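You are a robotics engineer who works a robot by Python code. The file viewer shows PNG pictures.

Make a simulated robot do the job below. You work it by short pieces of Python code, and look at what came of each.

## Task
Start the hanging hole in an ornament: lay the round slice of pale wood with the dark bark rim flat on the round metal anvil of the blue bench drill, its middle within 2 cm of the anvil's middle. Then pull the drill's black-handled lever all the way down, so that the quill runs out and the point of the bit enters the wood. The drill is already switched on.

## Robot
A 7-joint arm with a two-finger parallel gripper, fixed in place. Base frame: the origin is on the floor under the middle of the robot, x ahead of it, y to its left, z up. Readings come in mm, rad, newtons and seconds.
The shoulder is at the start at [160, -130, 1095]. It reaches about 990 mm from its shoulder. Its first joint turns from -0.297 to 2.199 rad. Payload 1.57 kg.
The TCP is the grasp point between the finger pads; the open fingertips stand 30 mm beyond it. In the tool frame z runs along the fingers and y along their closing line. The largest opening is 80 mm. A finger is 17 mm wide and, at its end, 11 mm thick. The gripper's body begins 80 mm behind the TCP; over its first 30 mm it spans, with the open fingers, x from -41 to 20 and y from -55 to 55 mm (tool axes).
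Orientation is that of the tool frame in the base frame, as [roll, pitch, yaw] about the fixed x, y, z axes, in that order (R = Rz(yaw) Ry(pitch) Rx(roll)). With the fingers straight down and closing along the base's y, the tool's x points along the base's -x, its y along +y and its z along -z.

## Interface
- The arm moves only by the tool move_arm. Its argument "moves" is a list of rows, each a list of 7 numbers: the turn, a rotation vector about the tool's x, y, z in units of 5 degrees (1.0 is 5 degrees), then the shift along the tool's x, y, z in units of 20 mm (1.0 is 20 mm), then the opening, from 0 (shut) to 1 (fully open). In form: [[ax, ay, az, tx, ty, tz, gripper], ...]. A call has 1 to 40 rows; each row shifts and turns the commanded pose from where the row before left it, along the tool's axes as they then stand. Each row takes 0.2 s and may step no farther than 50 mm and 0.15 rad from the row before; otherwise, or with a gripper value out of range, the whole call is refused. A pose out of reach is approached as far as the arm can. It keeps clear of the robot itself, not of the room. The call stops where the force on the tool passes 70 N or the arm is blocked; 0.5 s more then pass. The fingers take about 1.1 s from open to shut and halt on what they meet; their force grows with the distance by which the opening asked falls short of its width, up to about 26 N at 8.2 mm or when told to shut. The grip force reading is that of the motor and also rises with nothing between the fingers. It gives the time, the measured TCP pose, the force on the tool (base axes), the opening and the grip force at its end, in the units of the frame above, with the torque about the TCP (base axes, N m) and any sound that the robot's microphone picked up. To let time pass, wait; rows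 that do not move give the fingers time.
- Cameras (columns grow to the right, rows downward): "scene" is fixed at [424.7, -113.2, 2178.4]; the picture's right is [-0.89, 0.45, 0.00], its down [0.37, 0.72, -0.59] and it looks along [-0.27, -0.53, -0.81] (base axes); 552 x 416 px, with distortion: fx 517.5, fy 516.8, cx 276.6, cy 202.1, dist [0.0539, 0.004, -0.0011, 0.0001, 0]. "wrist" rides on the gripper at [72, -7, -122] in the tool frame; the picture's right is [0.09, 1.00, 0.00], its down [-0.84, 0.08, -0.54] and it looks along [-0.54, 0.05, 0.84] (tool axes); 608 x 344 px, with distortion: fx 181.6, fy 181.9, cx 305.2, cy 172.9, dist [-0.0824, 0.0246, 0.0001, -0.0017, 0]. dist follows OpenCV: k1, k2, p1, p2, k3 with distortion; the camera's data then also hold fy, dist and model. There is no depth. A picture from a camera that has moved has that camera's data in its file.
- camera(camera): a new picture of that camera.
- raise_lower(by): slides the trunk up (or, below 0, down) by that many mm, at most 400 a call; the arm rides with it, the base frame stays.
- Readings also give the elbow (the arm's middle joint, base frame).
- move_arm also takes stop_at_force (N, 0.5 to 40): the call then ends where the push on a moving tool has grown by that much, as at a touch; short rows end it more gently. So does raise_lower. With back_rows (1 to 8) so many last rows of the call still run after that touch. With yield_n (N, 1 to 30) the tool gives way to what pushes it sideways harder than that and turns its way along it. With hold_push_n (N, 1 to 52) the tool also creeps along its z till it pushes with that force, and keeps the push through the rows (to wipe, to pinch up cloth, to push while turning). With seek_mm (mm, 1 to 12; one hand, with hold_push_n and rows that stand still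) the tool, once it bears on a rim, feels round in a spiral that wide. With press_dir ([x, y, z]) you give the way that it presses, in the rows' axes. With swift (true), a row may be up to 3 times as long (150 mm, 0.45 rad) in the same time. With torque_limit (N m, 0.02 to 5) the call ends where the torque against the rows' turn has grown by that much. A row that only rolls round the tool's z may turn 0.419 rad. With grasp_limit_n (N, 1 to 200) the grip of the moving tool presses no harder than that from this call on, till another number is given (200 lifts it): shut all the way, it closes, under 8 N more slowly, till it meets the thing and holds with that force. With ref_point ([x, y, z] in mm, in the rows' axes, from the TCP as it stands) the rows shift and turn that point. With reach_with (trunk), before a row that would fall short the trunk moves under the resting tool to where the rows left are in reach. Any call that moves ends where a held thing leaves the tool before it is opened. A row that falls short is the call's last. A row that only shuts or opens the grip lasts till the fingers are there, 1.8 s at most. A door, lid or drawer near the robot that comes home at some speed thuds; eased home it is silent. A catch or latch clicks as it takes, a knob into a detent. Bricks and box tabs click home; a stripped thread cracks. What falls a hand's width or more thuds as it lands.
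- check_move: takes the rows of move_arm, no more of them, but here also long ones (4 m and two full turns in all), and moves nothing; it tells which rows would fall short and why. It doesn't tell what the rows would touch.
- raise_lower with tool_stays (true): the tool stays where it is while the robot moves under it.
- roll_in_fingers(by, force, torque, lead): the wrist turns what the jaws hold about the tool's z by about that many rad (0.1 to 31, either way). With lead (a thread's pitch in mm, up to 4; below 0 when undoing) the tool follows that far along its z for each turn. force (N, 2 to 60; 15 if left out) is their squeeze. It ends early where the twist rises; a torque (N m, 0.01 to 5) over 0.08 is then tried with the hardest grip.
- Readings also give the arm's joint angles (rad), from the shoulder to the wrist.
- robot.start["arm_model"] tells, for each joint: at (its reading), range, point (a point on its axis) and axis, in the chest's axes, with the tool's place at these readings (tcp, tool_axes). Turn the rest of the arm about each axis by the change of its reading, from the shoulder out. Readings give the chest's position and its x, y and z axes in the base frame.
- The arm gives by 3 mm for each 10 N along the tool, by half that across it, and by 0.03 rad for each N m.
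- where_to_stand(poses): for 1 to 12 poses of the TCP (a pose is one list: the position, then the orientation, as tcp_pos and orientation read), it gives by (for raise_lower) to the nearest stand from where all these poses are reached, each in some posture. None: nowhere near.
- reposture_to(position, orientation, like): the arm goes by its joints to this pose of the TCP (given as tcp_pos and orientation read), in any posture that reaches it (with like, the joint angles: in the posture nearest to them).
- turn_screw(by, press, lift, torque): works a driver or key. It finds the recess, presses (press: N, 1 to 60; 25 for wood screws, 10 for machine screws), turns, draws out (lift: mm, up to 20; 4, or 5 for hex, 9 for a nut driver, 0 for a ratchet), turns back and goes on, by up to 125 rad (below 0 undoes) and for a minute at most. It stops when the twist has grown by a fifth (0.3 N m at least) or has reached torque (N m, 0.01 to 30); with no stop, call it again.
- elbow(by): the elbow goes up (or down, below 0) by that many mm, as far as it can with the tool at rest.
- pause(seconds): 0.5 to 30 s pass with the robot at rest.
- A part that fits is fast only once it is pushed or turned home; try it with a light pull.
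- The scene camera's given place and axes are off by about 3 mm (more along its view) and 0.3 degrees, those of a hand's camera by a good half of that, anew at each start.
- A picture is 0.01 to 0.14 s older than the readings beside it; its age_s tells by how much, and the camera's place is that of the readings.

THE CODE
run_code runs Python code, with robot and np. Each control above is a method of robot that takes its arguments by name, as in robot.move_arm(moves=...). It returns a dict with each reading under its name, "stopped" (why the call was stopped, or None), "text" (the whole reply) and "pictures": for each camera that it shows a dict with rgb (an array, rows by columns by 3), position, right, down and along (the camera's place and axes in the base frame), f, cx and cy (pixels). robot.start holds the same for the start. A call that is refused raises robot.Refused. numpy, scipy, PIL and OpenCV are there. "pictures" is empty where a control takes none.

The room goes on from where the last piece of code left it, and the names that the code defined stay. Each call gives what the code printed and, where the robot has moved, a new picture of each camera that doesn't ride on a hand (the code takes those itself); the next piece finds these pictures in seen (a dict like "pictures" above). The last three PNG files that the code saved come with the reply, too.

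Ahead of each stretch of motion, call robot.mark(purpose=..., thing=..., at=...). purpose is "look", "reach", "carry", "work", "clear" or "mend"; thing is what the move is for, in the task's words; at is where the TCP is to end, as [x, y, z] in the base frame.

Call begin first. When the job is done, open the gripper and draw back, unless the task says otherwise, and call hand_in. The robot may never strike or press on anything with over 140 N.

Request:
begin()

```text
The code runs in /workdir/runs/start0.
t: 0.0
tcp_pos: [513.6, -23.5, 1451.3]
orientation: [3.142, -0.001, -3.141]
contact_force: [0.2, -0.5, -0.2]
moment: [-0.02, 0.01, 0.0]
grip_width: 80.1
grip_force: 0.0
joint angles: [0.351, 0.059, 0.702, 1.103, -0.042, 1.993, 0.332]
elbow: [218.0, -126.2, 1494.2]
trunk travel left (down, up): [-670.0, 120.0]
chest position: [160.1, -0.3, 1094.6]
chest axes: [[1.0, 0.0004, -0.0004], [-0.0004, 1.0, -0.0002], [0.0004, 0.0002, 1.0]]
at 0 s; pictures: scene
```

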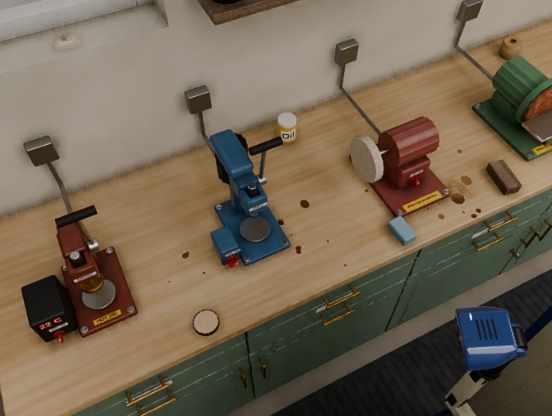

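```python
from PIL import Image
import cv2
s=robot.start
for k,v in s.items():
    if k!='pictures': print(k,v)
print(s['pictures'].keys())
p=robot.camera(camera='scene')['pictures']['scene']
print({k:v for k,v in p.items() if k!='rgb'})
P0=p
Image.fromarray(p['rgb'][100:350,160:340]).resize((900,1250),Image.LANCZOS).save('a.png')
w=robot.camera(camera='wrist')['pictures']['wrist']
print({k:v for k,v in w.items() if k!='rgb'})
Image.fromarray(w['rgb']).resize((1216,688),Image.LANCZOS).save('b.png')
Image.fromarray(p['rgb']).resize((1380,1040),Image.LANCZOS).save('c.png')
```

```text
stopped None
text t: 0.0
tcp_pos: [513.6, -23.5, 1451.3]
orientation: [3.142, -0.001, -3.141]
contact_force: [0.2, -0.5, -0.2]
moment: [-0.02, 0.01, 0.0]
grip_width: 80.1
grip_force: 0.0
joint angles: [0.351, 0.059, 0.702, 1.103, -0.042, 1.993, 0.332]
elbow: [218.0, -126.2, 1494.2]
trunk travel left (down, up): [-670.0, 120.0]
chest position: [160.1, -0.3, 1094.6]
chest axes: [[1.0, 0.0004, -0.0004], [-0.0004, 1.0, -0.0002], [0.0004, 0.0002, 1.0]]
t 0.0
tcp_pos [513.6, -23.5, 1451.3]
orientation [3.142, -0.001, -3.141]
contact_force [0.2, -0.5, -0.2]
moment [-0.02, 0.01, 0.0]
grip_width 80.1
grip_force 0.0
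joint angles [0.351, 0.059, 0.702, 1.103, -0.042, 1.993, 0.332]
elbow [218.0, -126.2, 1494.2]
trunk travel left (down, up) [-670.0, 120.0]
chest position [160.1, -0.3, 1094.6]
chest axes [[1.0, 0.0004, -0.0004], [-0.0004, 1.0, -0.0002], [0.0004, 0.0002, 1.0]]
arm_model {'at': [0.35133, 0.05882, 0.7011, 1.10305, -0.04154, 1.99369, 0.33144], 'range': [[-0.2618, 2.16421], [-0.31416, 2.70526], [-2.56563, 2.56563], [0.03491, 2.56563], [-2.86234, 2.86234], [-2.00713, 2.00713], [-3.00197, 3.00197]], 'point': [[-0.4, -130.2, -99.6], [-0.4, -130.3, 0.4], [6.2, -132.7, 121.1], [58.3, -125.1, 400.8], [142.2, -97.9, 483.3], [351.7, -25.8, 583.0], [351.7, -25.8, 513.0]], 'axis': [[0.0004, 0.0002, -1.0], [0.3441, 0.9389, 0.0004], [0.0548, -0.0205, 0.9983], [-0.3416, 0.9391, 0.038], [0.8622, 0.297, 0.4104], [-0.3257, 0.9455, 0.0001], [0.0, 0.0001, -1.0]], 'slides': [False, False, False, False, False, False, False], 'tcp': [351.7, -25.8, 358.0], 'tool_axes': [[-1.0, -0.0003, 0.0], [-0.0003, 1.0, 0.0001], [0.0, 0.0001, -1.0]]}
dict_keys(['scene', 'wrist'])
{'position': array([ 424.7, -113.2, 2178.4]), 'right': array([-0.8917,  0.4527,  0.    ]), 'down': array([ 0.3657,  0.7204, -0.5892]), 'along': array([-0.2667, -0.5254, -0.808 ]), 'f': 517.5, 'cx': 276.6, 'cy': 202.1, 'fy': 516.8, 'dist': array([ 0.0539,  0.004 , -0.0011,  0.0001,  0.    ]), 'model': 'radial', 'age_s': 0.107}
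{'position': array([ 441. ,  -31.1, 1573.8]), 'right': array([-9.270e-02,  9.957e-01, -5.000e-04]), 'down': array([0.8369, 0.0782, 0.5418]), 'along': array([ 0.5395,  0.0498, -0.8405]), 'f': 181.6, 'cx': 305.2, 'cy': 172.9, 'fy': 181.9, 'dist': array([-0.0824,  0.0246,  0.0001, -0.0017,  0.    ]), 'model': 'radial', 'age_s': 0.097}
at 2 s; pictures: a.png, b.png, c.png
```

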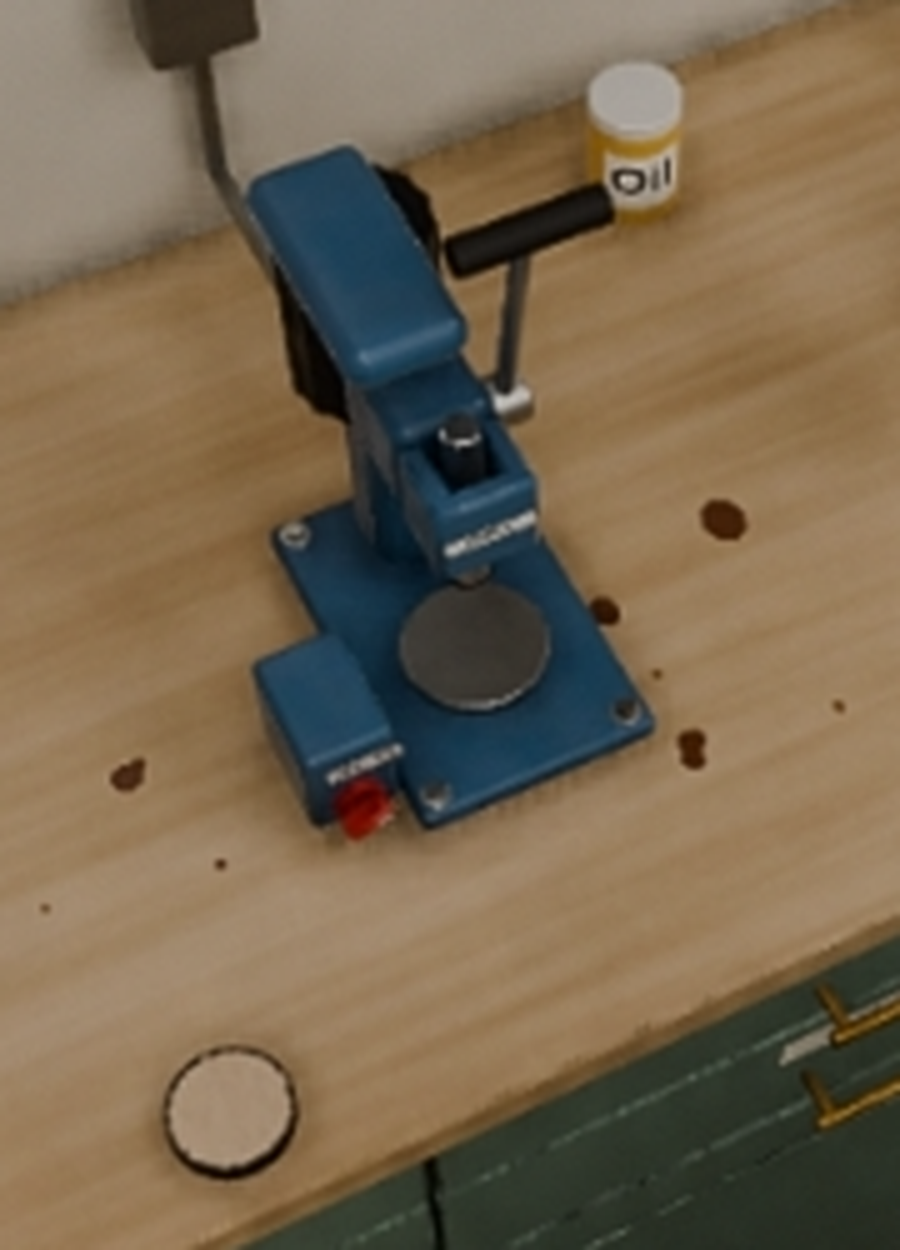

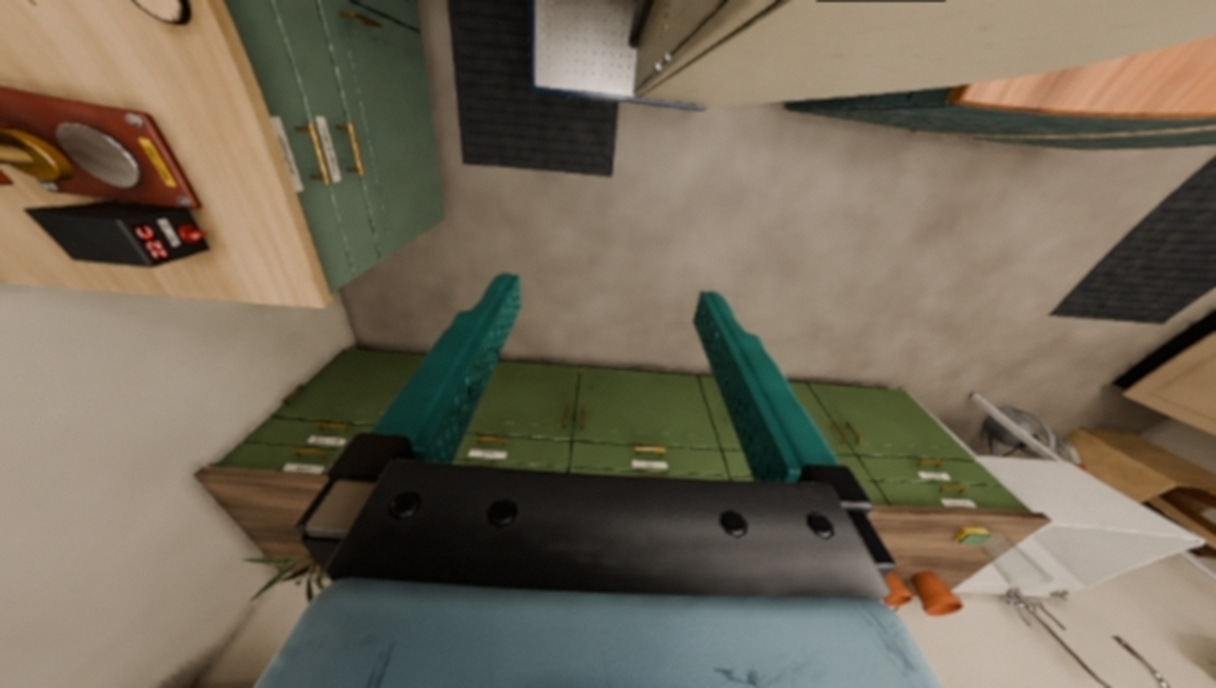

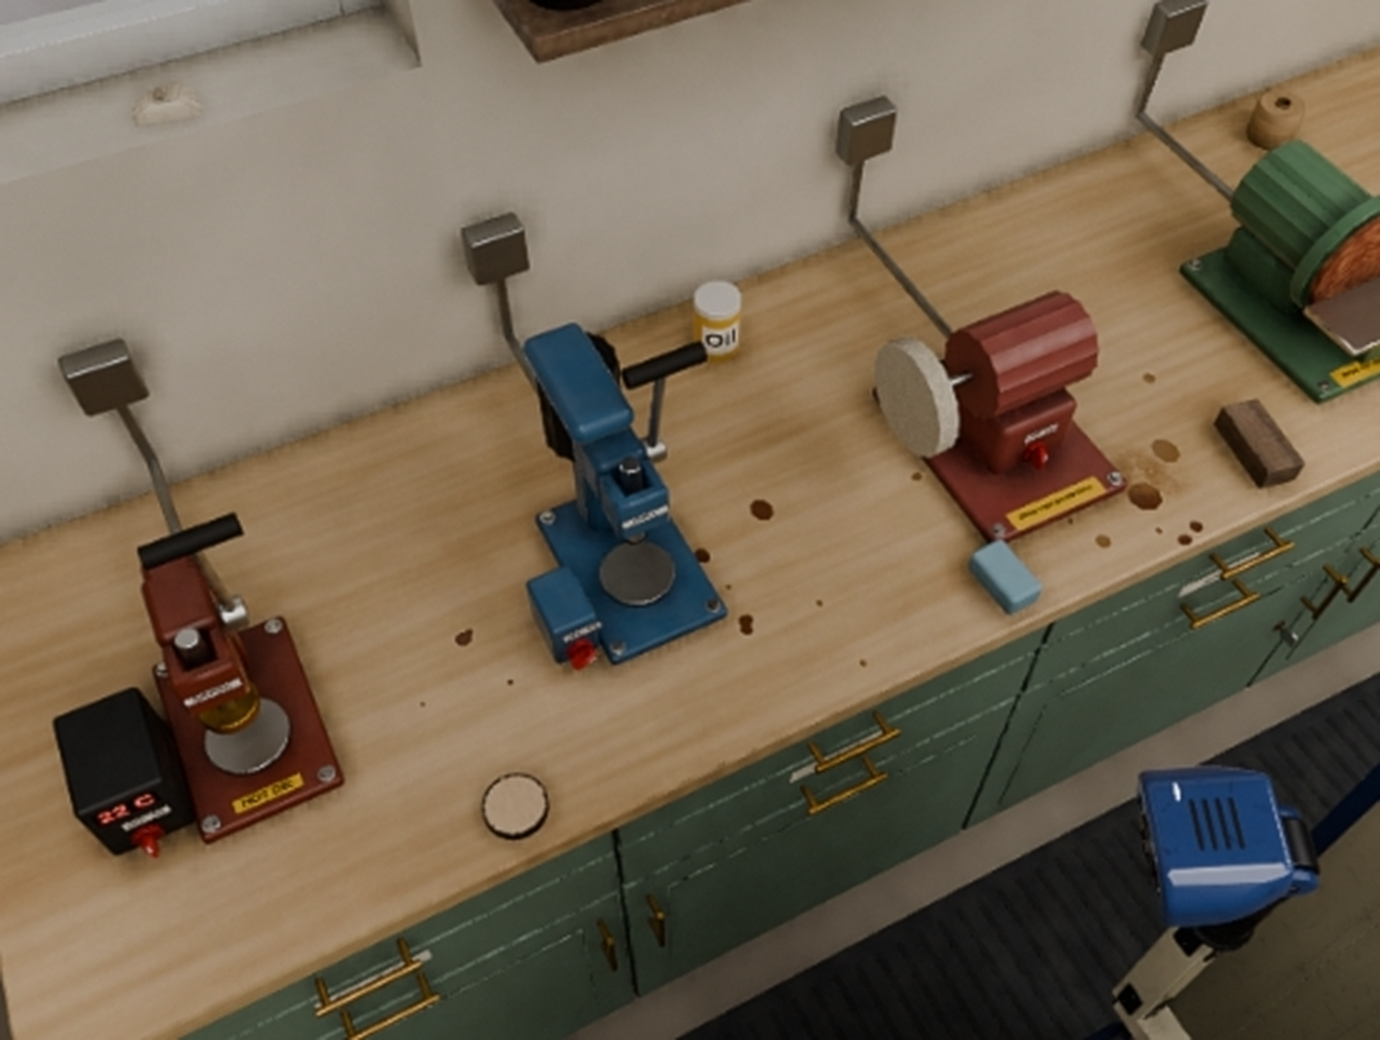

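```python
from scipy.spatial.transform import Rotation as Rot
np.set_printoptions(precision=2,suppress=True)
W0=w
def K(p): return np.array([[p['f'],0,p['cx']],[0,p['fy'],p['cy']],[0,0,1.]])
def Rc(p): return np.array([p['right'],p['down'],p['along']]).T
def ray(p,uv):
    n=cv2.undistortPointsIter(np.array([[uv]],float),K(p),np.array(p['dist']),None,None,(cv2.TERM_CRITERIA_COUNT|cv2.TERM_CRITERIA_EPS,100,1e-9))[0,0]
    d=Rc(p)@np.array([n[0],n[1],1]);return np.array(p['position'],float),d/np.linalg.norm(d)
def onz(p,uv,z):
    o,d=ray(p,uv);return o+d*(z-o[2])/d[2]
def onax(p,uv,i,v):
    o,d=ray(p,uv);return o+d*(v-o[i])/d[i]
def proj(p,X):
    X=np.atleast_2d(X).astype(float)
    c=(X-p['position'])@Rc(p)
    return cv2.projectPoints(c,np.zeros(3),np.zeros(3),K(p),np.array(p['dist']))[0][:,0]
def tri(*obs):
    A=np.zeros((3,3));b=np.zeros(3);rs=[]
    for p,uv in obs:
        o,d=ray(p,uv);M=np.eye(3)-np.outer(d,d);A+=M;b+=M@o;rs.append((o,M))
    X=np.linalg.solve(A,b);return X,[round(float(np.linalg.norm(M@(X-o))),1) for o,M in rs]
def crop(p,x0,y0,x1,y1,s,name,pts=None,gain=1.0,grid=10):
    from PIL import ImageDraw
    a=np.clip(255*(p['rgb'][y0:y1,x0:x1]/255.)**(1/gain),0,255).astype(np.uint8)
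    im=Image.fromarray(a).resize(((x1-x0)*s,(y1-y0)*s),Image.BICUBIC);d=ImageDraw.Draw(im)
    for x in range((x0//grid+1)*grid,x1,grid):
        X=(x-x0+.5)*s;d.line([X,0,X,8],fill='yellow');d.text((X+2,8),str(x),fill='yellow')
    for y in range((y0//grid+1)*grid,y1,grid):
        Y=(y-y0+.5)*s;d.line([0,Y,8,Y],fill='yellow');d.text((10,Y-5),str(y),fill='yellow')
    if pts is not None:
        for u,v in pts:
            X=(u-x0+.5)*s;Y=(v-y0+.5)*s;d.ellipse([X-1.5,Y-1.5,X+1.5,Y+1.5],fill='lime')
    im.save(name)
crop(P0,10,230,150,360,8,'a.png',gain=1.3)
crop(W0,0,0,180,160,7,'b.png')
```

```text
at 2 s; pictures: a.png, b.png
```

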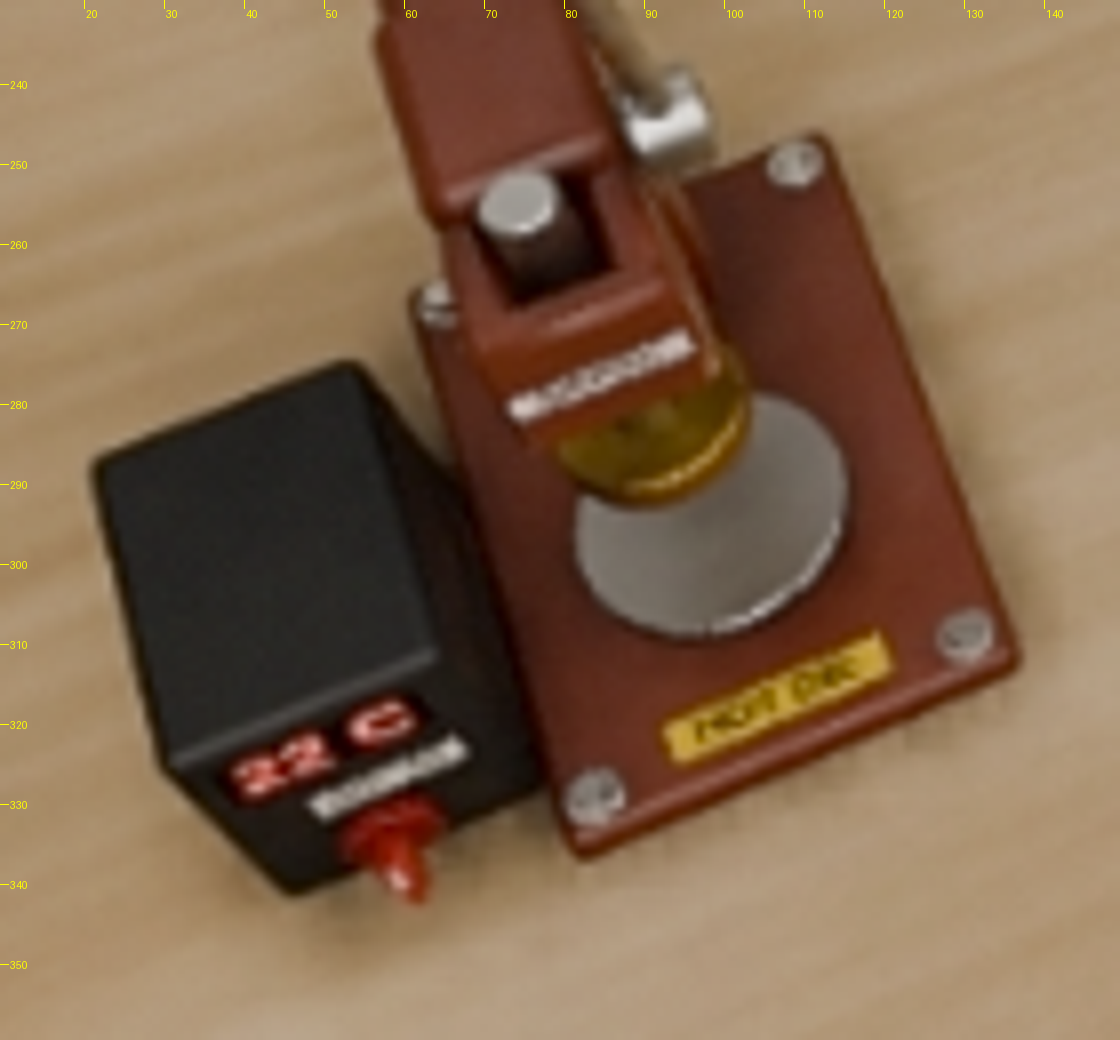

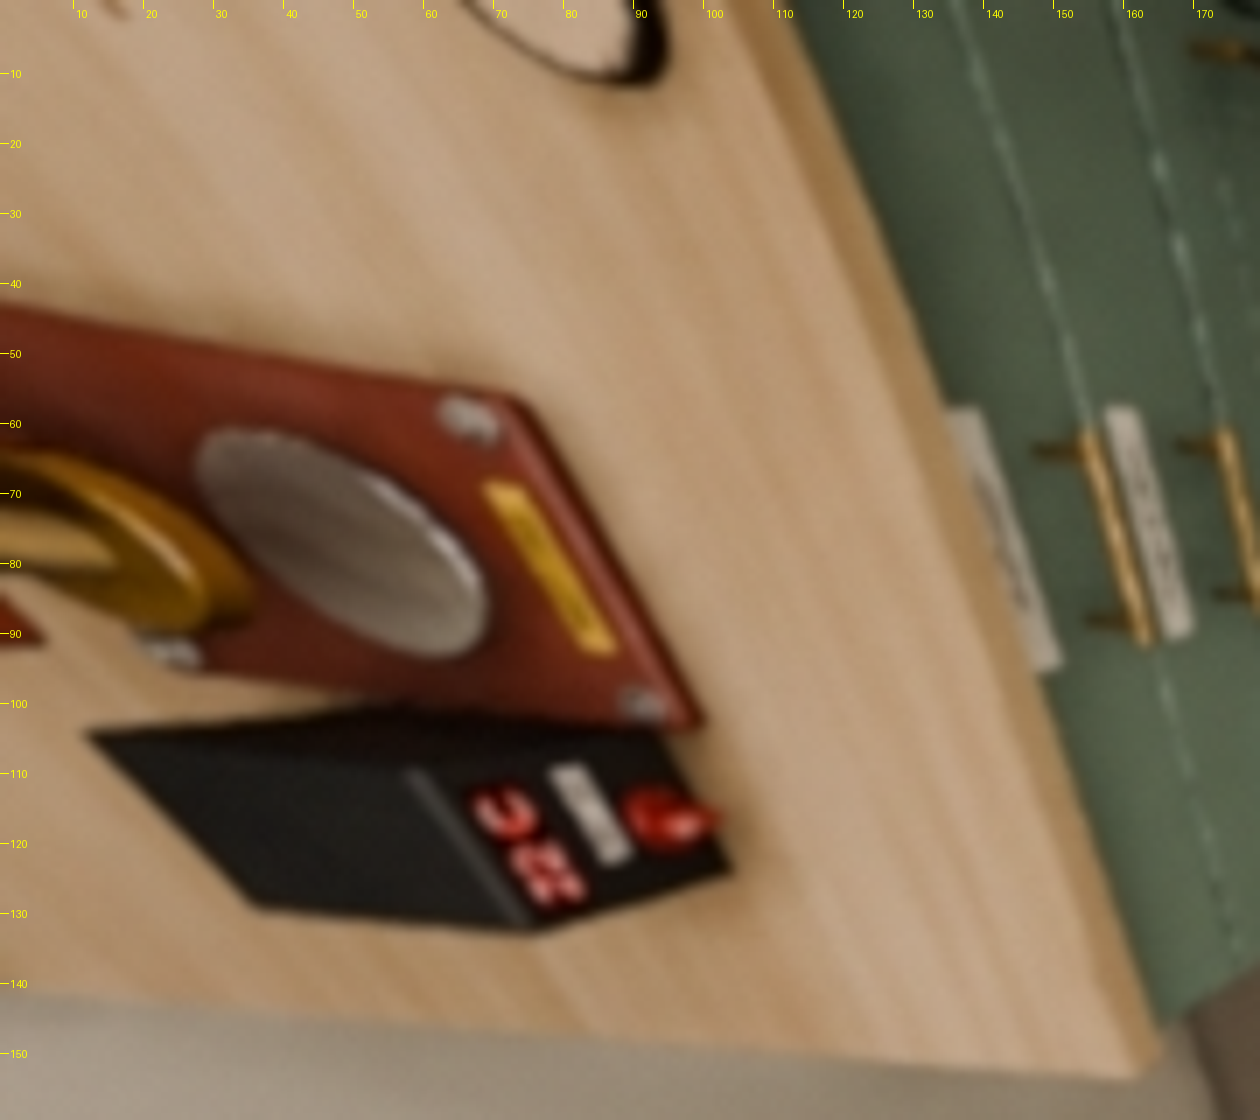

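```python
for a,b in [((130,308.8),(66.7,59.3)),((83.8,329),(91.3,100)),((46,341.5),(104,124)),((29.7,325.5),(76,133)),((21,287.5),(36,129)),((53.5,274.5),(12,104.5)),((98.5,293.7),(48.3,77)),((106.5,317),(78,80.7))]:
    print(tri((P0,a),(W0,b)))
crop(P0,195,115,305,280,8,'a.png',gain=1.5)
crop(P0,180,295,250,360,14,'b.png',gain=1.3)
```

```text
(array([ 506.39, -808.98,  898.32]), [0.3, 0.3])
(array([ 628.25, -809.09,  898.08]), [0.1, 0.1])
(array([ 723.89, -827.8 ,  883.35]), [0.4, 0.4])
(array([ 726.98, -831.54,  981.85]), [0.5, 0.5])
(array([ 723.93, -940.9 ,  987.34]), [0.2, 0.2])
(array([ 645.99, -940.68,  987.67]), [1.2, 1.2])
(array([ 565.47, -880.23,  914.35]), [1.0, 1.0])
(array([ 566.99, -813.77,  899.95]), [0.6, 0.6])
at 2 s; pictures: a.png, b.png
```

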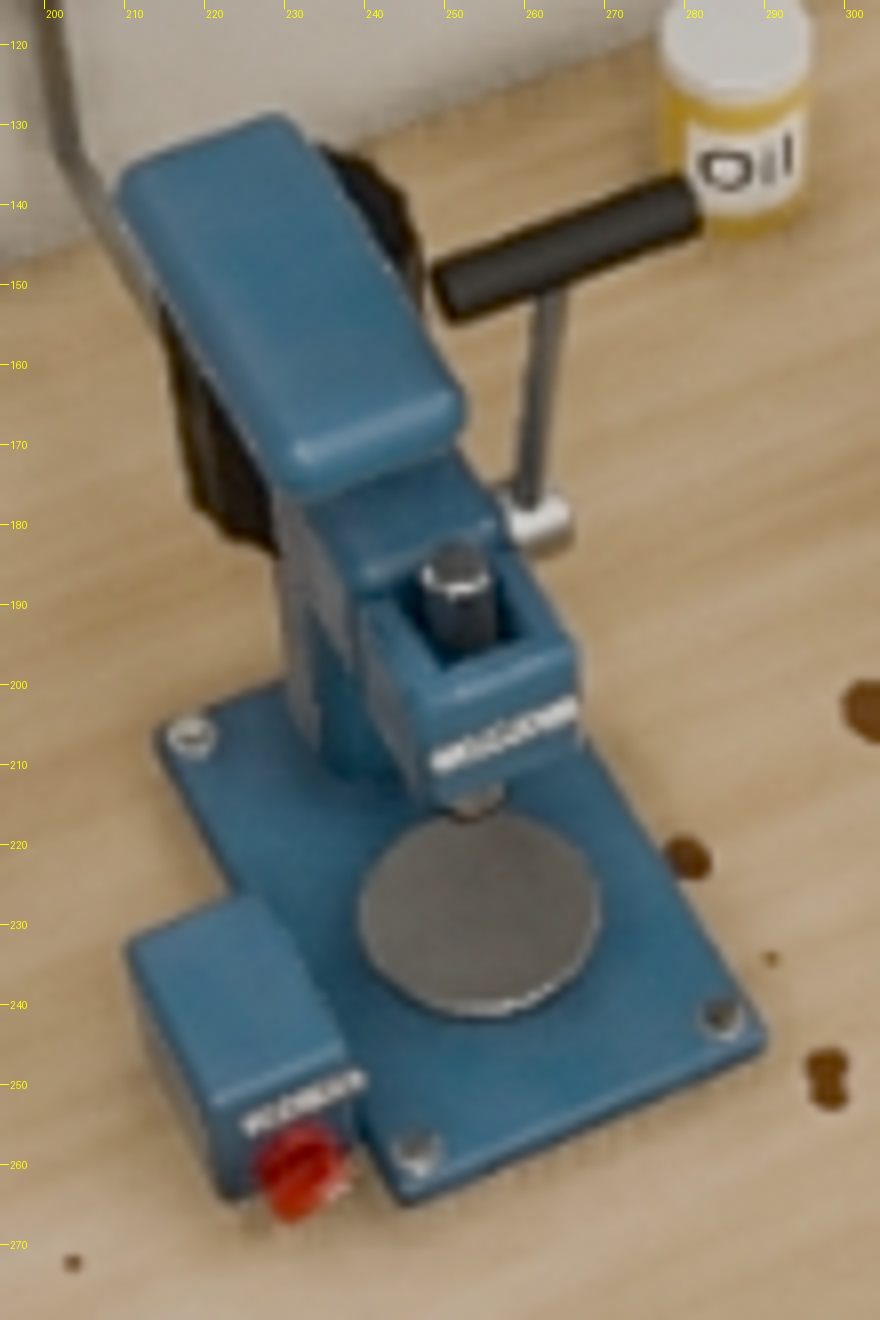

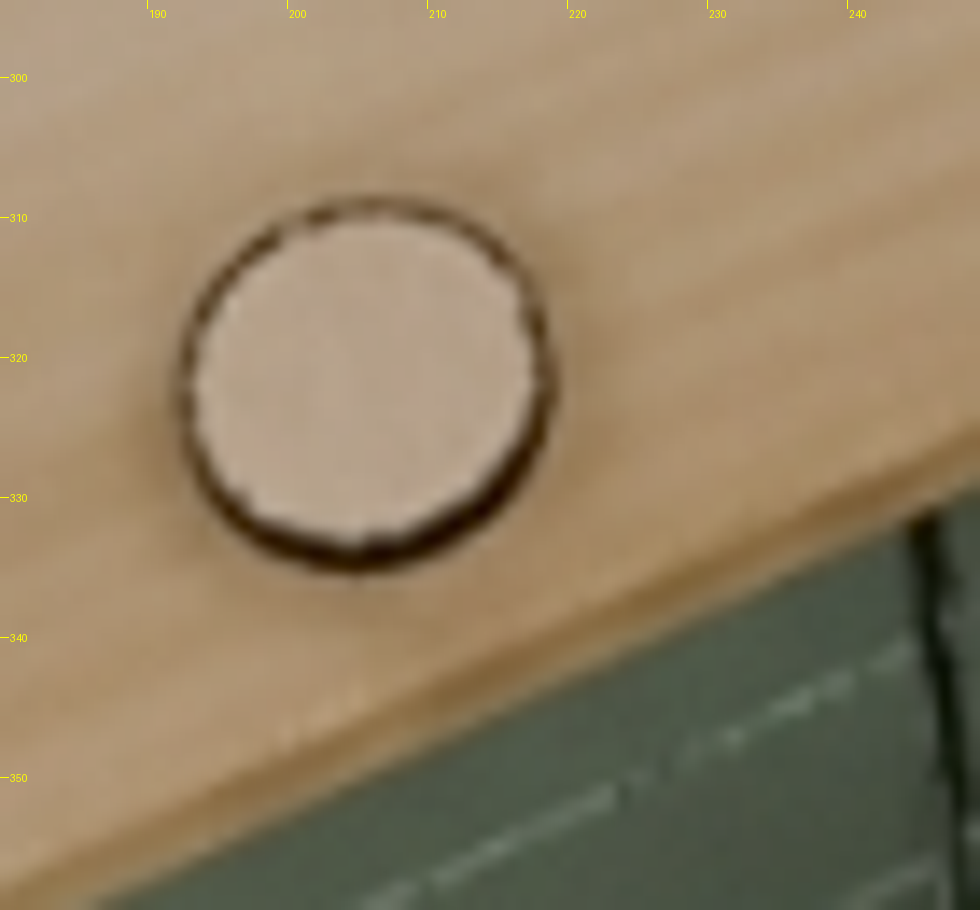

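```python
print('slice',onz(P0,(205.6,321.3),895),onz(P0,(192.2,322),895),onz(P0,(219,321),895),onz(P0,(206,308.6),895))
print('edge',onz(P0,(180,357.5),883),onz(P0,(249,324.3),883))
for uv in [(218.3,206.7),(246.5,258.3),(284.5,241.5)]: print('screw',onz(P0,uv,898))
for z in (914,930):
  for uv in [(254.3,228.3),(239.3,228.5),(269.5,228)]: print('anvil',onz(P0,uv,z))
A=onz(P0,(254.3,228.3),914)
for uv in [(251.5,185.5),(253.5,214)]: print('quill',onax(P0,uv,1,A[1]))
for x in (150,140,130,120):
  print(x,'hub',onax(P0,(260.5,180),0,x),'handle',onax(P0,(265,145.5),0,x),)
print('box',onz(P0,(223,264.5),883))
```

```text
slice [ 342.18 -686.75  895.  ] [ 374.06 -700.9   895.  ] [ 310.63 -671.55  895.  ] [ 327.72 -719.46  895.  ]
edge [ 435.38 -631.77  883.  ] [ 242.77 -632.38  883.  ]
screw [  167.99 -1010.54   898.  ]
screw [ 167.59 -808.29  898.  ]
screw [  45.75 -809.12  898.  ]
anvil [ 108.19 -880.39  914.  ]
anvil [ 147.46 -899.55  914.  ]
anvil [  68.21 -861.26  914.  ]
anvil [ 112.19 -870.68  930.  ]
anvil [ 150.96 -889.6   930.  ]
anvil [  72.72 -851.79  930.  ]
quill [ 108.4  -880.39 1117.24]
quill [ 107.86 -880.39  986.96]
150 hub [ 150.   -728.5  1333.78] handle [ 150.   -701.76 1466.08]
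140 hub [ 140.   -750.9  1303.03] handle [ 140.   -723.19 1440.15]
130 hub [ 130.   -773.3  1272.29] handle [ 130.   -744.61 1414.22]
120 hub [ 120.   -795.7  1241.54] handle [ 120.   -766.04 1388.29]
box [ 232.66 -828.37  883.  ]
at 2 s; pictures: none, as the robot has not moved
```

```python
from scipy.optimize import least_squares
am=s['arm_model'];q0=np.array(am['at']);rng=np.array(am['range']);pts=np.array(am['point']);axs=np.array(am['axis'])
CH=np.array(s['chest position'])
def fk(q,ch=CH):
    R=np.eye(3);t=np.zeros(3);js=[]
    for i in range(7):
        js.append(R@pts[i]+t+ch)
        Ri=Rot.from_rotvec(axs[i]/np.linalg.norm(axs[i])*(q[i]-q0[i])).as_matrix()
        t=t+R@(pts[i]-Ri@pts[i]);R=R@Ri
    return R@np.array(am['tcp'])+t+ch,R@np.array(am['tool_axes']).T,np.array(js)
def ik(p,R,qi,ch=CH,wq=0.5):
    def f(q):
        a,b,_=fk(q,ch);return np.r_[a-p,300*Rot.from_matrix(b@R.T).as_rotvec(),wq*(q-qi)]
    r=least_squares(f,np.clip(qi,rng[:,0]+1e-3,rng[:,1]-1e-3),bounds=(rng[:,0],rng[:,1]));return r.x,np.linalg.norm(r.fun[:6])
def Rg(a,yaw=0):
    a=np.radians(a);z=np.array([0,-np.cos(a),-np.sin(a)]);x=np.array([0,-np.sin(a),np.cos(a)])
    return Rot.from_euler('z',yaw,degrees=True).as_matrix()@np.array([x,np.cross(z,x),z]).T
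def eul(R): return Rot.from_matrix(R).as_euler('xyz')
def pose(r): return np.array(r['tcp_pos'],float),Rot.from_euler('xyz',r['orientation']).as_matrix()
rs=np.random.RandomState(0)
for name,p_,R_ in [('pick',[342,-670,902],Rg(30)),('place',[107,-863,932],Rg(30))]:
    print(name)
    for k in range(12):
        q,e=ik(np.array(p_),R_,rs.uniform(rng[:,0],rng[:,1]))
        if e<1: print(q,fk(q)[2][3])
print(robot.where_to_stand(poses=[[342,-670,902,*eul(Rg(30))],[107,-863,932,*eul(Rg(30))]])['text'])
```

```text
pick
[ 1.45  0.81  0.43  2.26 -2.56  1.09 -0.37] [ 212.51 -441.94 1348.08]
[ 1.16  0.75  0.09  2.26  0.55 -0.96  3.  ] [ 283.92 -407.57 1362.64]
[ 1.16  0.75  0.09  2.26  0.55 -0.96  3.  ] [ 283.94 -407.56 1362.65]
[ 1.87  1.09  0.95  2.26  0.56 -1.35  2.34] [  81.34 -491.11 1261.37]
[ 0.44  0.95 -0.75  2.26  0.22 -0.71 -2.49] [ 458.29 -302.42 1307.38]
[ 0.21  1.21 -1.07  2.26 -0.1  -0.68 -1.91] [ 527.93 -244.75 1218.18]
[ 1.38  0.79  0.34  2.26 -2.56  1.05 -0.31] [ 231.17 -433.41 1353.8 ]
[ 0.11  1.44 -1.25  2.26 -0.31 -0.74 -1.5 ] [ 554.31 -211.29 1134.68]
[ 0.02  2.   -1.59  2.26 -0.57 -1.03 -0.76] [ 524.64 -178.39  926.67]
[ 1.17  0.75  0.1   2.26 -2.59  0.96 -0.15] [ 282.09 -408.5  1362.52]
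[ 1.86  2.63  2.21  2.26 -0.24 -1.73  0.61] [ 128.36 -347.93  755.03]
[ 0.12  2.42 -1.91  2.26 -0.58 -1.28 -0.33] [ 430.69 -199.02  802.29]
place
[ 1.33  0.91 -0.47  1.77 -0.41 -0.61 -2.51] [ 224.39 -463.61 1315.66]
[ 1.63  0.84 -0.05  1.77 -0.2  -0.53 -2.99] [ 136.97 -456.73 1333.55]
[ 1.64  0.84 -0.04  1.77 -0.19 -0.53 -3.  ] [ 134.79 -456.52 1333.61]
[ 1.14  1.01 -0.75  1.77  2.64  0.71  0.94] [ 283.97 -466.44 1283.52]
[ 2.16  0.99  0.7   1.77  0.3  -0.56  2.31] [ -17.05 -437.62 1290.7 ]
[ 2.16  0.99  0.7   1.77  0.3  -0.56  2.31] [ -17.05 -437.62 1290.7 ]
[ 1.44  0.87 -0.32  1.77 -0.34 -0.57 -2.68] [ 191.47 -461.36 1326.01]
[ 2.16  0.99  0.7   1.77 -2.84  0.56 -0.83] [ -17.05 -437.62 1290.7 ]
[ 1.53  0.85 -0.19  1.77  2.86  0.55  0.32] [ 166.57 -459.38 1330.87]
[ 2.16  2.36  2.44  1.77  0.28 -1.31  0.32] [  10.55 -396.99  829.3 ]
[ 2.08  2.41  2.57  1.77  0.24 -1.33  0.24] [  34.51 -398.32  818.49]
[ 1.6   0.85 -0.09  1.77 -0.22 -0.54 -2.94] [ 145.97 -457.57 1333.08]
by: 0.0
at 4 s; pictures: scene
```

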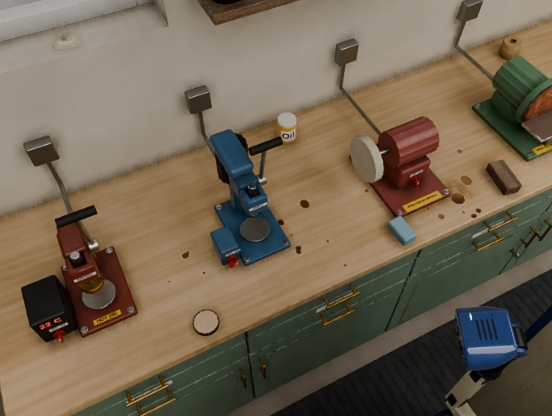

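```python
Rp=Rg(25,-20)
Sl=np.array([342.2,-686.7,895])
h=Rp[:,2].copy();h[2]=0;h/=np.linalg.norm(h)
grasp=Sl-22*Rp[:,2]
pre=grasp-40*h+[0,0,65]
print(grasp,pre)
qi=np.array([0.3,1.05,-0.9,2.26,0.,-0.7,-2.2])
qpre,e=ik(pre,Rp,qi);print(qpre,e,fk(qpre)[2][3])
qg,e=ik(grasp,Rp,qpre);print(qg,e)
qq,e=ik(np.array([107,-770,945.]),Rg(25),qg);print(qq,e)
qq,e=ik(np.array([107,-860,935.]),Rg(25),qq);print(qq,e)
for t in np.linspace(0,1,11):
    a,b,j=fk(q0+(qpre-q0)*t);print(a,j[5],j[3])
```

```text
[ 349.02 -667.96  904.3 ] [ 362.7  -630.38  969.3 ]
[-0.08  1.2  -1.23  2.21  0.28 -0.12 -2.02] 0.001514920310801187 [ 542.23 -137.7  1227.03]
[ 0.07  1.33 -1.12  2.12  0.32 -0.2  -1.97] 0.000245267388118508
[ 0.82  1.24 -1.16  2.12 -0.37 -1.12 -1.96] 0.0020252225399618705
[ 0.93  1.29 -1.13  1.81 -0.4  -0.94 -1.87] 0.0005327829488606734
[ 511.8  -26.1 1452.6] [ 511.8  -26.1 1677.6] [ 218.4 -125.4 1495.4]
[ 596.16  -71.15 1372.29] [ 600.73  -87.38 1596.66] [ 263.55 -143.84 1485.94]
[ 658.22 -122.84 1276.1 ] [ 665.52 -147.45 1499.63] [ 307.49 -158.33 1470.74]
[ 693.18 -181.1  1171.38] [ 702.51 -205.01 1394.92] [ 349.33 -168.71 1450.5 ]
[ 698.66 -245.76 1067.61] [ 711.   -259.07 1291.87] [ 388.37 -175.   1425.96]
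[ 675.34 -316.09  975.42] [ 693.36 -308.72 1199.57] [ 424.03 -177.3  1397.89]
[ 627.31 -390.25  905.36] [ 654.64 -352.85 1125.55] [ 455.93 -175.82 1367.03]
[ 561.91 -464.81  866.39] [ 601.78 -389.94 1074.79] [ 483.81 -170.8  1334.03]
[ 488.92 -534.46  864.22] [ 542.51 -418.05 1049.15] [ 507.53 -162.56 1299.44]
[ 419.18 -592.28  899.95] [ 484.14 -435.   1047.15] [ 527.02 -151.41 1263.67]
[ 362.7  -630.38  969.3 ] [ 432.43 -438.75 1064.38] [ 542.23 -137.7  1227.03]
at 4 s; pictures: none, as the robot has not moved
```

```python
Rp=Rg(25,0)
grasp=Sl-22*Rp[:,2]
for pre,a_ in [([350,-615,1040],25),([355,-615,1080],25),([350,-610,1050],35)]:
    qi=np.array([0.25,0.9,-1.05,2.3,0.,-0.8,-2.2])
    qpre,e=ik(np.array(pre,float),Rg(a_),qi);print(pre,qpre,e)
    for t in np.linspace(0.3,1,8):
        a,b,j=fk(q0+(qpre-q0)*t);print('   ',a,j[5],j[3])
    qg,e=ik(grasp,Rp,qpre);print(qg,e)
    qq,e=ik(np.array([107,-770,945.]),Rg(25),qg);print(qq,e)
    qq,e=ik(np.array([107,-860,935.]),Rg(25),qq);print(qq,e)
```

```text
[350, -615, 1040] [-0.04  0.82 -1.25  2.43  0.02 -0.54 -2.28] 0.0008087847078679582
    [ 689.73 -205.76 1209.81] [ 662.02 -204.77 1433.09] [ 307.26 -161.39 1470.59]
    [ 696.44 -282.45 1125.64] [ 662.85 -263.42 1347.3 ] [ 334.41 -168.57 1458.08]
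    [ 675.61 -361.1  1052.77] [ 640.02 -316.54 1270.42] [ 359.97 -173.17 1444.1 ]
    [ 630.72 -437.07  998.71] [ 597.5  -361.21 1207.92] [ 383.86 -175.15 1429.01]
    [ 567.76 -505.35  969.17] [ 540.87 -394.81 1163.29] [ 406.03 -174.47 1413.11]
    [ 494.43 -560.84  967.09] [ 476.58 -415.16 1137.64] [ 426.49 -171.12 1396.63]
    [ 419.16 -598.72  992.03] [ 411.07 -420.78 1129.49] [ 445.28 -165.11 1379.7 ]
    [ 350. -615. 1040.] [ 349.99 -411.08 1135.09] [ 462.43 -156.45 1362.37]
[ 0.24  1.17 -0.98  2.28  0.14 -0.75 -2.14] 0.0007702037089913193
[ 0.87  1.15 -1.08  2.12 -0.36 -1.08 -2.06] 0.0012978736720590538
[ 0.97  1.22 -1.04  1.81 -0.4  -0.9  -1.98] 0.0005428056169204969
[355, -615, 1080] [-0.13  0.74 -1.37  2.4  -0.04 -0.43 -2.3 ] 0.0011470231191049948
    [ 681.45 -210.38 1223.49] [ 655.2  -203.   1446.83] [ 299.81 -157.02 1473.76]
    [ 687.52 -287.96 1145.65] [ 656.35 -261.63 1366.92] [ 324.68 -162.28 1463.2 ]
    [ 667.45 -366.92 1079.37] [ 634.96 -315.04 1295.88] [ 348.06 -164.74 1451.58]
    [ 624.71 -442.53 1031.47] [ 594.68 -360.23 1238.71] [ 369.85 -164.32 1439.23]
    [ 564.94 -509.83 1006.9 ] [ 540.68 -394.4  1198.5 ] [ 389.98 -160.98 1426.42]
    [ 495.18 -563.89 1007.92] [ 478.9 -415.2 1176. ] [ 408.46 -154.71 1413.33]
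    [ 422.89 -600.16 1033.62] [ 415.26 -420.97 1169.48] [ 425.28 -145.49 1400.03]
    [ 355. -615. 1080.] [ 354.99 -411.08 1175.08] [ 440.45 -133.34 1386.51]
[ 0.23  1.19 -1.    2.28  0.13 -0.75 -2.11] 0.0010416853244666411
[ 0.86  1.17 -1.1   2.12 -0.36 -1.09 -2.04] 0.0012796140980148648
[ 0.96  1.24 -1.06  1.81 -0.4  -0.91 -1.95] 0.0005405460499580295
[350, -610, 1050] [-0.03  0.62 -1.25  2.37 -0.13 -0.3  -2.32] 0.001212971534581144
    [ 669.22 -213.53 1245.93] [ 641.68 -200.98 1468.88] [ 285.22 -156.48 1478.88]
    [ 675.49 -290.83 1175.2 ] [ 643.18 -260.76 1395.83] [ 305.54 -163.42 1471.09]
    [ 657.6  -368.14 1112.71] [ 623.99 -315.77 1328.94] [ 324.72 -168.42 1462.6 ]
    [ 618.24 -440.89 1063.57] [ 586.82 -362.84 1272.25] [ 342.73 -171.39 1453.65]
    [ 561.87 -504.81 1031.62] [ 535.74 -399.19 1228.57] [ 359.58 -172.23 1444.44]
    [ 494.2  -556.15 1018.99] [ 475.73 -422.59 1199.11] [ 375.33 -170.86 1435.11]
    [ 421.52 -591.91 1025.75] [ 412.12 -431.59 1183.35] [ 390.05 -167.21 1425.75]
    [ 350. -610. 1050.] [ 349.99 -425.69 1179.05] [ 403.79 -161.25 1416.37]
[ 0.25  1.17 -0.97  2.28  0.15 -0.75 -2.16] 0.001291629420737688
[ 0.87  1.14 -1.07  2.12 -0.36 -1.08 -2.08] 0.0013081687566492085
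[ 0.97  1.21 -1.03  1.81 -0.4  -0.9  -1.99] 0.0005440184056255291
at 4 s; pictures: none, as the robot has not moved
```

```python
pre=np.array([345,-615,1050.])
qpre,e=ik(pre,Rg(28),np.array([0.3,0.9,-1.0,2.3,0.,-0.8,-2.2]));print(qpre,e)
robot.mark(purpose='reach',thing='round slice of pale wood',at=pre.tolist())
r=robot.reposture_to(position=pre.tolist(),orientation=eul(Rg(28)).tolist(),like=qpre.tolist())
print(r['text'])
W1=robot.camera(camera='wrist')['pictures']['wrist']
crop(W1,0,0,608,344,2,'a.png',grid=50)
```

```text
[-0.04  0.73 -1.27  2.41 -0.04 -0.46 -2.31] 0.0010470827791007962
t: 8.8
tcp_pos: [345.1, -614.9, 1050.1]
orientation: [3.131, -1.079, -1.558]
contact_force: [-0.6, -0.1, -0.5]
moment: [-0.01, -0.01, -0.01]
grip_width: 80.1
grip_force: 0.1
joint angles: [-0.042, 0.749, -1.29, 2.412, -0.086, -0.464, -2.264]
elbow: [441.6, -157.2, 1383.2]
trunk travel left (down, up): [-670.0, 120.0]
chest position: [160.2, -0.7, 1094.5]
chest axes: [[1.0, 0.0, -0.0004], [0.0, 1.0, 0.0001], [0.0004, -0.0001, 1.0]]
at 9 s; pictures: scene, a.png
```

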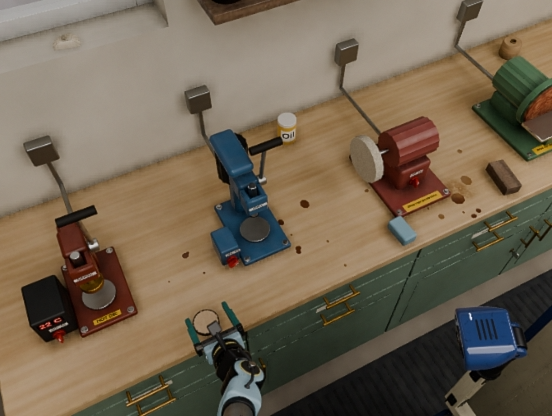

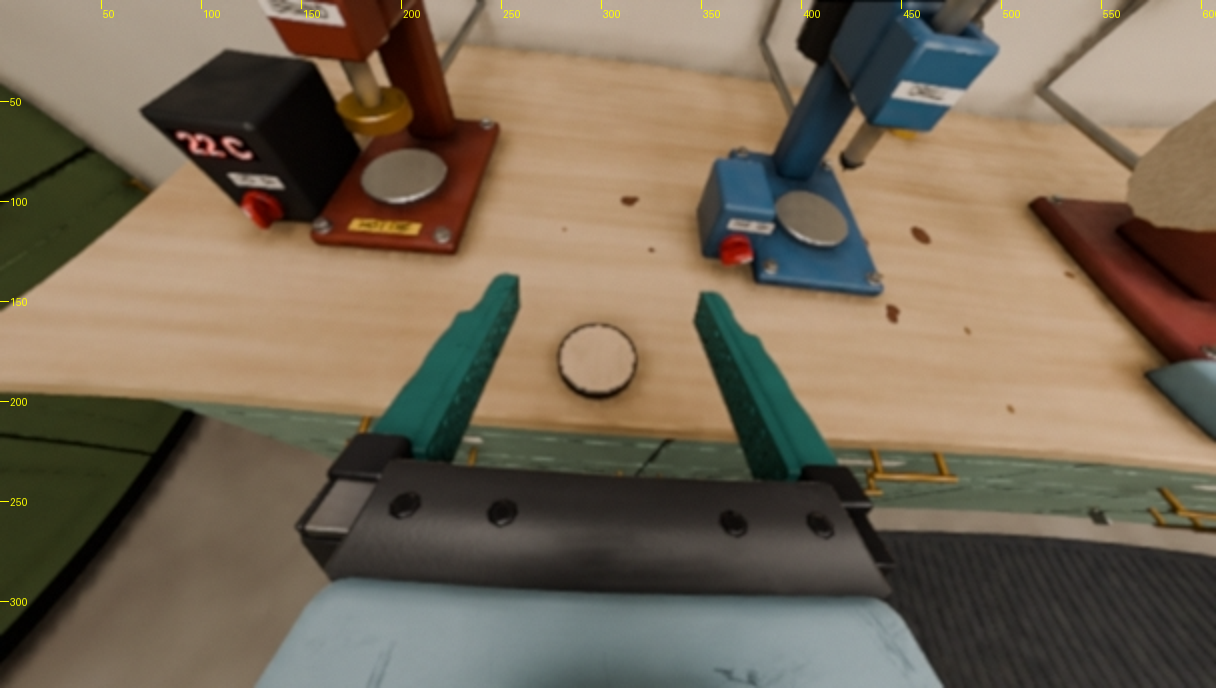

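```python
P1=seen['scene']
crop(W1,340,0,510,170,7,'a.png')
crop(W1,265,150,335,220,14,'b.png')
crop(P1,170,290,290,416,8,'c.png',gain=1.4)
```

```text
at 9 s; pictures: a.png, b.png, c.png
```

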